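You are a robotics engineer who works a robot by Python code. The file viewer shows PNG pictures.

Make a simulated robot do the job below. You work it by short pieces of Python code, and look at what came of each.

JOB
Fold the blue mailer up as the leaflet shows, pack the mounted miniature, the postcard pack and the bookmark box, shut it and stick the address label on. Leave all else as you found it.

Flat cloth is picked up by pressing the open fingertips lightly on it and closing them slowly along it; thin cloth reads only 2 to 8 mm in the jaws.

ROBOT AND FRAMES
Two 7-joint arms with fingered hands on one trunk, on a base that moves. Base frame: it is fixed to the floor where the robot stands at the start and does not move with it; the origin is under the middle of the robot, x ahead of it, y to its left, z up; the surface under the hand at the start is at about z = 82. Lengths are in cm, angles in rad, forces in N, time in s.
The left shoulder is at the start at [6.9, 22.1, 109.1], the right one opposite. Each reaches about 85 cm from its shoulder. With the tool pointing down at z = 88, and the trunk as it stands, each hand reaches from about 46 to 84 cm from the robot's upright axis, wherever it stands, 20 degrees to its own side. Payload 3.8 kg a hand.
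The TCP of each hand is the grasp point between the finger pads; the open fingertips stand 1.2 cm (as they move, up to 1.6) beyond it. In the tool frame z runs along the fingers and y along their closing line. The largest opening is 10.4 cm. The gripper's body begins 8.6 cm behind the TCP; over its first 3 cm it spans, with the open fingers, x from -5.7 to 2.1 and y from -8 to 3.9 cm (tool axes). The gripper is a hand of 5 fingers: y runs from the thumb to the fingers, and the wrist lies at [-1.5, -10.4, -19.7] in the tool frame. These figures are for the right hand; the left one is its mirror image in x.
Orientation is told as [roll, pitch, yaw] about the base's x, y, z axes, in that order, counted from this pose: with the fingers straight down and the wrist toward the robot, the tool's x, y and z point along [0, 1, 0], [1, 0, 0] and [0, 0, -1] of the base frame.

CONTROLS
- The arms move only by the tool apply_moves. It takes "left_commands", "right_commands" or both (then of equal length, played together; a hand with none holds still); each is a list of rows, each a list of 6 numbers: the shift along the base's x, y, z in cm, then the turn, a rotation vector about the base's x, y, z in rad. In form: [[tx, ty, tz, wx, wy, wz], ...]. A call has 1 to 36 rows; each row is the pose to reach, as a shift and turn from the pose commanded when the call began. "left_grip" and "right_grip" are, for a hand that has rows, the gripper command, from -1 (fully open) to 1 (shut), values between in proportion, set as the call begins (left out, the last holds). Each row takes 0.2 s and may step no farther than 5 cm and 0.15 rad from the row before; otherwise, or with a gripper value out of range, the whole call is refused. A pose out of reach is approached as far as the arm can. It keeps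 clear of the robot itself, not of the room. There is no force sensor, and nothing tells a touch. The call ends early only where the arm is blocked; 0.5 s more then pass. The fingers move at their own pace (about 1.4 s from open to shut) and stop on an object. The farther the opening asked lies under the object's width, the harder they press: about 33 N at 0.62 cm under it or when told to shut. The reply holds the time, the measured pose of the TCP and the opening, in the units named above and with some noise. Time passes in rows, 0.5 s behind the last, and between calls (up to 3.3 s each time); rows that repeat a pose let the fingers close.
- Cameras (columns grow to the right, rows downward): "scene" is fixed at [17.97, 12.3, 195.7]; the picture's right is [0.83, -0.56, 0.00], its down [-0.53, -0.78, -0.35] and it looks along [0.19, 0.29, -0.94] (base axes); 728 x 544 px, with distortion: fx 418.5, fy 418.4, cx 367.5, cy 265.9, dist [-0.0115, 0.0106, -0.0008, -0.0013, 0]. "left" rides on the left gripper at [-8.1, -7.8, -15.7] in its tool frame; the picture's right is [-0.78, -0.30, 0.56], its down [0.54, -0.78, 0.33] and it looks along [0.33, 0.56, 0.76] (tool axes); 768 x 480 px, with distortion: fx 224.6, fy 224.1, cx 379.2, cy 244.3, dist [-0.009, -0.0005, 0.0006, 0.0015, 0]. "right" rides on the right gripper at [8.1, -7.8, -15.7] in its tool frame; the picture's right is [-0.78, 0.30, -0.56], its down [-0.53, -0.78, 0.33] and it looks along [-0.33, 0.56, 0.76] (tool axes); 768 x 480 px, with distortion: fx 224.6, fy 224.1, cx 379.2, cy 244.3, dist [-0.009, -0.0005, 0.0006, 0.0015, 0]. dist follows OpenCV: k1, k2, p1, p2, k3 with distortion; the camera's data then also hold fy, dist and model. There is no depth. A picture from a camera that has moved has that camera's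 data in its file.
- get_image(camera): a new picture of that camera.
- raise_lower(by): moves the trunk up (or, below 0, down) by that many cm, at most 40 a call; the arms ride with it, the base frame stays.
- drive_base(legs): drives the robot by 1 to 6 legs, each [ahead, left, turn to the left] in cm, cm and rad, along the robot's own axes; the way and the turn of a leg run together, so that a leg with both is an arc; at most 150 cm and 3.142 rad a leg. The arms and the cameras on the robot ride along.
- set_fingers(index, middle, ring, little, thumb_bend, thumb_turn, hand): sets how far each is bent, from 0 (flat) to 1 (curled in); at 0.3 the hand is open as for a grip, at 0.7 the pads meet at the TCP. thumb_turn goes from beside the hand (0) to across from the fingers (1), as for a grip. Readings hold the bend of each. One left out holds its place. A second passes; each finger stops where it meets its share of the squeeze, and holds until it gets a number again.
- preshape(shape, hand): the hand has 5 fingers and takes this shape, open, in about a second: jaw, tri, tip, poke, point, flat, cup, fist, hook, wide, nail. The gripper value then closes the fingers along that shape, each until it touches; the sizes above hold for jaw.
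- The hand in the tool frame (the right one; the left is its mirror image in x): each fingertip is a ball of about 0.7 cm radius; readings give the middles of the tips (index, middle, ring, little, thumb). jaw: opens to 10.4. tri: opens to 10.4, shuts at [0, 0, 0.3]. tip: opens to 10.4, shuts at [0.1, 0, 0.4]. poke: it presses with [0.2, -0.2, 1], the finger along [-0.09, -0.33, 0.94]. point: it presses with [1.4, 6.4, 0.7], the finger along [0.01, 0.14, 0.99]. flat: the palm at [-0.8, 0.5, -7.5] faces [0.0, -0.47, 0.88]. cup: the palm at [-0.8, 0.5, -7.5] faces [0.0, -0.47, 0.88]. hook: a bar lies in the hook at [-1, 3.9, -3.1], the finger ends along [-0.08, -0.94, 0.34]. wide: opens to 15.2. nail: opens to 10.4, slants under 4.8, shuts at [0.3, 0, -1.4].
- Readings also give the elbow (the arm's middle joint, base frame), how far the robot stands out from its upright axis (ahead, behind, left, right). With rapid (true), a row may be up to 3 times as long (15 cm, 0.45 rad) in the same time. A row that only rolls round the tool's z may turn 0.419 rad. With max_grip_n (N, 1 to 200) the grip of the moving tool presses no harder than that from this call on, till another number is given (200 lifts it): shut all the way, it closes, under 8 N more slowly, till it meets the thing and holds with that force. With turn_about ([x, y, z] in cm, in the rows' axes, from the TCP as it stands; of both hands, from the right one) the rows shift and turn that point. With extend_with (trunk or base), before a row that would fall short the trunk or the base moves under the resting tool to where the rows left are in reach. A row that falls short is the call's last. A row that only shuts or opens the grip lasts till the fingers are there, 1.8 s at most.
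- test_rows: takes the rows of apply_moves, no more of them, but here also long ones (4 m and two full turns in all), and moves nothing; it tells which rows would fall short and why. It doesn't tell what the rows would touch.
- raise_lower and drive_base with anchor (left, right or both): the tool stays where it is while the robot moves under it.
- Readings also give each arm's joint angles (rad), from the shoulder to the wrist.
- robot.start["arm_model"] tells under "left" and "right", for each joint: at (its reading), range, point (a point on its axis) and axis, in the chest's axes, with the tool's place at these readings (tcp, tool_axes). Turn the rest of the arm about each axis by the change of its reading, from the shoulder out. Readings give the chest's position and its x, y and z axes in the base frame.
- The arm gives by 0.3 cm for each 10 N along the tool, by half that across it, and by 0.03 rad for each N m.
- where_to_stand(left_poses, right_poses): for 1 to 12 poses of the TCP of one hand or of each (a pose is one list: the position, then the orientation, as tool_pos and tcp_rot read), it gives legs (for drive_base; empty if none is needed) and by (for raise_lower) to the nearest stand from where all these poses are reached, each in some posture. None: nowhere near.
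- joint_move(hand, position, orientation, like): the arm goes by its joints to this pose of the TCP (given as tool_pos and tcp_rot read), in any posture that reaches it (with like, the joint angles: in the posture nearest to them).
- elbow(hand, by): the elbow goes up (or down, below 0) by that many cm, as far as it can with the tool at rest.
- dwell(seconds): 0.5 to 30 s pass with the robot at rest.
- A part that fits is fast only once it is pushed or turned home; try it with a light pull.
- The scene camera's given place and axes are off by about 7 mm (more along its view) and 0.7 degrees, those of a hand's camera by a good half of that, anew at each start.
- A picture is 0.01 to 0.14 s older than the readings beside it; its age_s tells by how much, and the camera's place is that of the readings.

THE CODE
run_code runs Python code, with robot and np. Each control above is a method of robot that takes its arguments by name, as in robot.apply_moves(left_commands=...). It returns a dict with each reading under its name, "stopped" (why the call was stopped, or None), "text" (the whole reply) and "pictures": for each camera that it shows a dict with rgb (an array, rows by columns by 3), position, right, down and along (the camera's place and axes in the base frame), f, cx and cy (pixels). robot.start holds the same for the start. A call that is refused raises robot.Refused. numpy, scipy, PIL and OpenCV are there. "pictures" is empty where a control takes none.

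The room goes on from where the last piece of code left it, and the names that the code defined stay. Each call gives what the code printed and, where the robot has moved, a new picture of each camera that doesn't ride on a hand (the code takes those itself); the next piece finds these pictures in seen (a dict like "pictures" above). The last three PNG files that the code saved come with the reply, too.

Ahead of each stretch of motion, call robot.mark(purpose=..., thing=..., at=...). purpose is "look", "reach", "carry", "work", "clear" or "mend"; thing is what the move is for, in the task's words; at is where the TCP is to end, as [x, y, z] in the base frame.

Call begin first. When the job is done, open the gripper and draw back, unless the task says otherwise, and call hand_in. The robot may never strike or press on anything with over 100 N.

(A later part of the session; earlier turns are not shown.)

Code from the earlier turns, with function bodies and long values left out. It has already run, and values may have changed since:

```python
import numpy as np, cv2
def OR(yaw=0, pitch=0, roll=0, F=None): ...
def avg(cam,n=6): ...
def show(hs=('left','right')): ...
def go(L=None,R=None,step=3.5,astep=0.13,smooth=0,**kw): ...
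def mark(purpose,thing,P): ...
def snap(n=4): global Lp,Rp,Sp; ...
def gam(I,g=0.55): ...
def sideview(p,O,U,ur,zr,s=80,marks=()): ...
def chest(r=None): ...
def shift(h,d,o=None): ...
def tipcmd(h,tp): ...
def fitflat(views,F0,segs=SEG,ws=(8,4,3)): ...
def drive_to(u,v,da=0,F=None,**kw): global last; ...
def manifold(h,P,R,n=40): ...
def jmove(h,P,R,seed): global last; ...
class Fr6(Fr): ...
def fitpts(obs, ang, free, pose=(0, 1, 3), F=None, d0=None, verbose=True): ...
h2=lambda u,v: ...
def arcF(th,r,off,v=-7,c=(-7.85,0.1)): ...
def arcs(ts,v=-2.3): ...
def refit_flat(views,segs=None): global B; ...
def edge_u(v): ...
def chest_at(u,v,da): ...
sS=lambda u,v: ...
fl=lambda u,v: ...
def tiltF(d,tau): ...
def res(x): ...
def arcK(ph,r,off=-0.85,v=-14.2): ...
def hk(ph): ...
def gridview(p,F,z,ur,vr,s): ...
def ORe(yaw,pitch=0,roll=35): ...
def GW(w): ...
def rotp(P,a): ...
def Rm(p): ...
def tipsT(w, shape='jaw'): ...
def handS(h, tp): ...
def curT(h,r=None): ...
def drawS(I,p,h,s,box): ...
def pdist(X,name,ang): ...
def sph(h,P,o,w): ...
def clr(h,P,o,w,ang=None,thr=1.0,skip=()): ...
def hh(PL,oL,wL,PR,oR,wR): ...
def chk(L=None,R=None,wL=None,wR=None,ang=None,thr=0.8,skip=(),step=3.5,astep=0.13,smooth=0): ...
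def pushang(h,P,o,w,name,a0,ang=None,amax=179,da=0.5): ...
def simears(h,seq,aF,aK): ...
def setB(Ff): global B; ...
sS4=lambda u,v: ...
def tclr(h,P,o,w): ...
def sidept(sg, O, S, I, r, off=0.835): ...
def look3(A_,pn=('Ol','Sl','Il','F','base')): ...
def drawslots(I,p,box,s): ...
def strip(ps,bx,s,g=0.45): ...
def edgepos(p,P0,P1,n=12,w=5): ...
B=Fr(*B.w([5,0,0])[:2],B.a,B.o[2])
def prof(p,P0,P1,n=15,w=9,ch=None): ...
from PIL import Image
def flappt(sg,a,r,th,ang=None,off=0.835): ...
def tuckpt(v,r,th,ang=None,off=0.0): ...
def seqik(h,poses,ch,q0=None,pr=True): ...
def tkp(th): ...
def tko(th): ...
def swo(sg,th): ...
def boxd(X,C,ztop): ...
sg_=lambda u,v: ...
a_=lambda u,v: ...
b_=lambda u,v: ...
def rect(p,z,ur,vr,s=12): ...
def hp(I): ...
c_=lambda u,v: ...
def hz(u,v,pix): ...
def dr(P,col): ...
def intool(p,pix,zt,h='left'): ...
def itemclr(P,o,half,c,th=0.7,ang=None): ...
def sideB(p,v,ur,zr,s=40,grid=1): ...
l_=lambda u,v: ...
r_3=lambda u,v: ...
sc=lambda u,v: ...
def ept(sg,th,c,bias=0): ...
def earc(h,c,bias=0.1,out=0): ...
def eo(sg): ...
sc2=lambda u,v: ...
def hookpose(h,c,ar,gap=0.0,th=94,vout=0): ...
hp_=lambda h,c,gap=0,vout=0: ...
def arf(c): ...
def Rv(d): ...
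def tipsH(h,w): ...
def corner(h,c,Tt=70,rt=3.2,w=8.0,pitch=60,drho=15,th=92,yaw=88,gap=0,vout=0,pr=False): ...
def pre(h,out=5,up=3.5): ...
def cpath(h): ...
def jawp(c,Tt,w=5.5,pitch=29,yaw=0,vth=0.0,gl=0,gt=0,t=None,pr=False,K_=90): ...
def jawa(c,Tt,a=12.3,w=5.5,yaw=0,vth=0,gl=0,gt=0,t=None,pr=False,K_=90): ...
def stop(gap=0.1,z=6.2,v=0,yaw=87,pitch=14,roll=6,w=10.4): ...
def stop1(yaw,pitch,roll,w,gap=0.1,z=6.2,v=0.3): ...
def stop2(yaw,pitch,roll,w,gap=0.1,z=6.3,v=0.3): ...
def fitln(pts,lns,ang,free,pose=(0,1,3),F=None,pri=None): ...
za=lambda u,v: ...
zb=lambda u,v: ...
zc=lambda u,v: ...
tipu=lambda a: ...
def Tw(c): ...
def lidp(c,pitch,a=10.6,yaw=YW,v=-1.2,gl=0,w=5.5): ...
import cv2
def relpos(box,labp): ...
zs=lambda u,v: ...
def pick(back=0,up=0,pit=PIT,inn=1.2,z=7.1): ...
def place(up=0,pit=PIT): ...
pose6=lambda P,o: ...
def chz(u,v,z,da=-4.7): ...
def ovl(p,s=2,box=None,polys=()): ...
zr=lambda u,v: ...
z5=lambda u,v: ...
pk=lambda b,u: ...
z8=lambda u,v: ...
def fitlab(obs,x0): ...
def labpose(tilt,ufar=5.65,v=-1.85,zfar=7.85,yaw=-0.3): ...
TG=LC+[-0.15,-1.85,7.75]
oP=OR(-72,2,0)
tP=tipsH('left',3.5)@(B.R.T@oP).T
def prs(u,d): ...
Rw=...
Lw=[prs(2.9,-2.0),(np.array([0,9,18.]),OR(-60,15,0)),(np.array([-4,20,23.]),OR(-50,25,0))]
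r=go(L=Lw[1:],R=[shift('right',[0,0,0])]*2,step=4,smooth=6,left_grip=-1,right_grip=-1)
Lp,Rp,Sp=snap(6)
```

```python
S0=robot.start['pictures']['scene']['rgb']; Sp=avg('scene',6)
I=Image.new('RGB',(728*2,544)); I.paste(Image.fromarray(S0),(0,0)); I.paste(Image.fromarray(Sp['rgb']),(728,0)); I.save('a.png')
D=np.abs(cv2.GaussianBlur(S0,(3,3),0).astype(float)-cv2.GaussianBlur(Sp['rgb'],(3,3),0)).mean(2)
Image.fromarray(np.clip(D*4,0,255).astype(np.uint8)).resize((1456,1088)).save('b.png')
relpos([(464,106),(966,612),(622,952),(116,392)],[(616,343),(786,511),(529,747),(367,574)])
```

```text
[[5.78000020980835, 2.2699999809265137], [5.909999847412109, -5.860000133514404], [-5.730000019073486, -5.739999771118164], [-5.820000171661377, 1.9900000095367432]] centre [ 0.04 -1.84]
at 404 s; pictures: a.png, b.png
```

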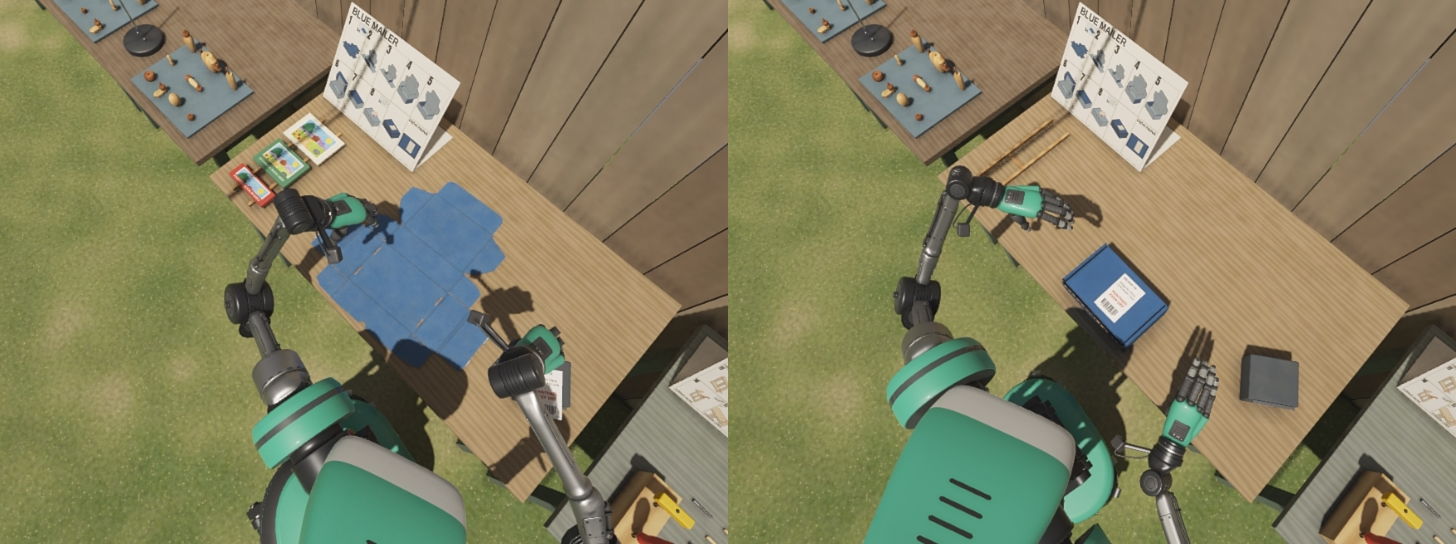

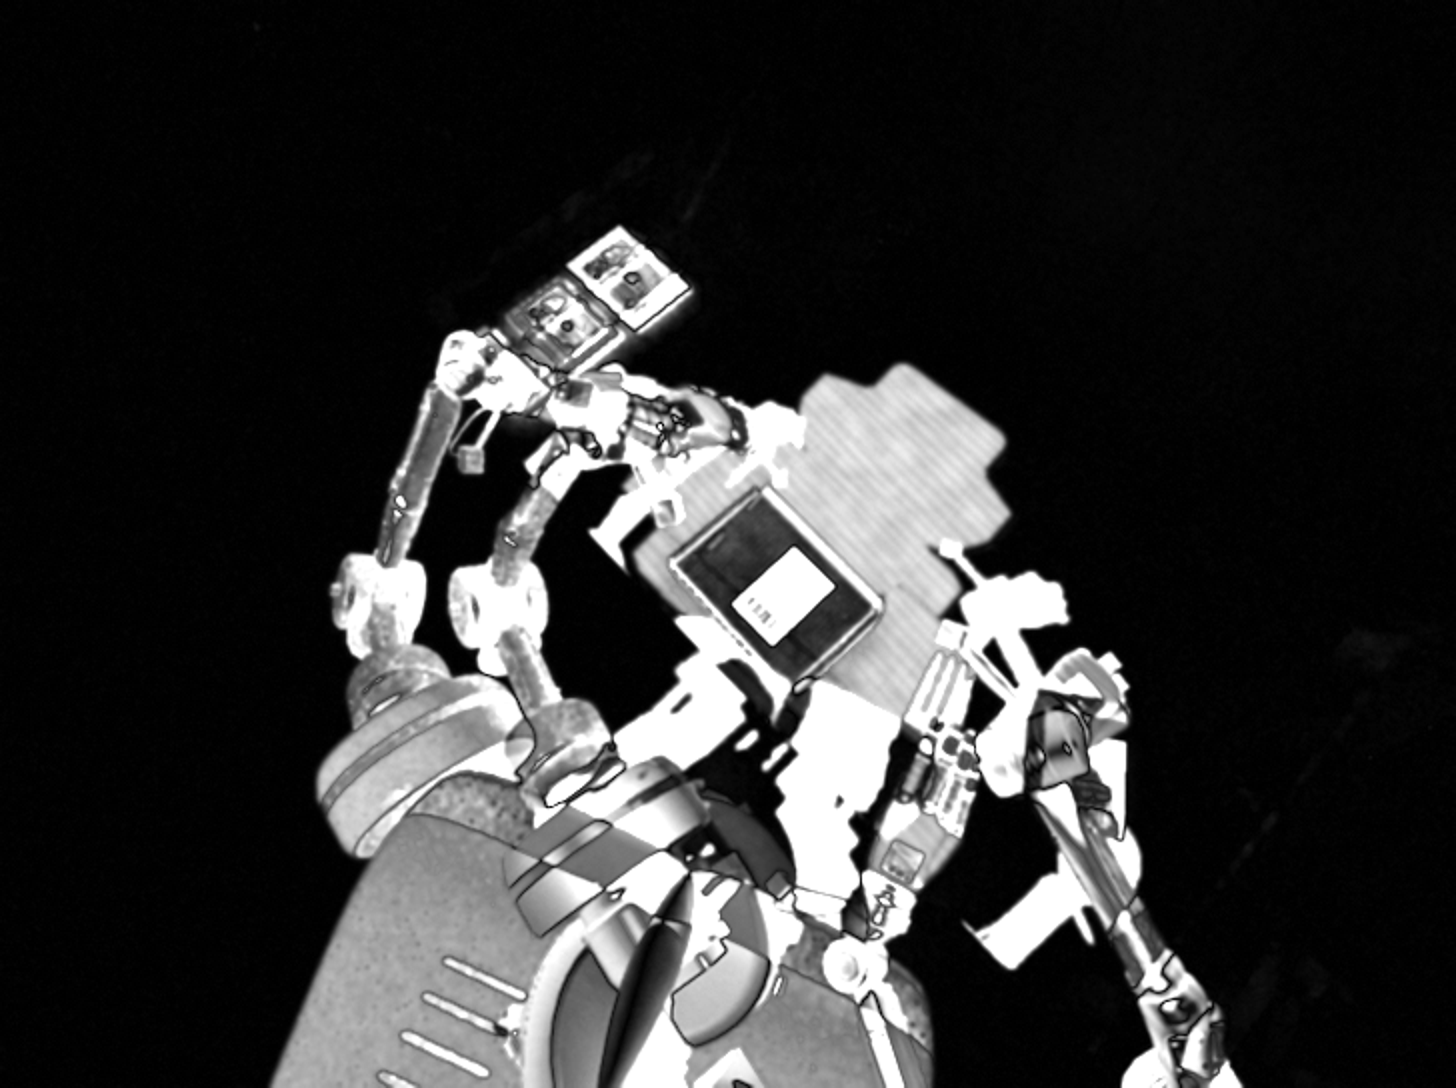

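Request:
hand_in()

```text
Handed in.
```

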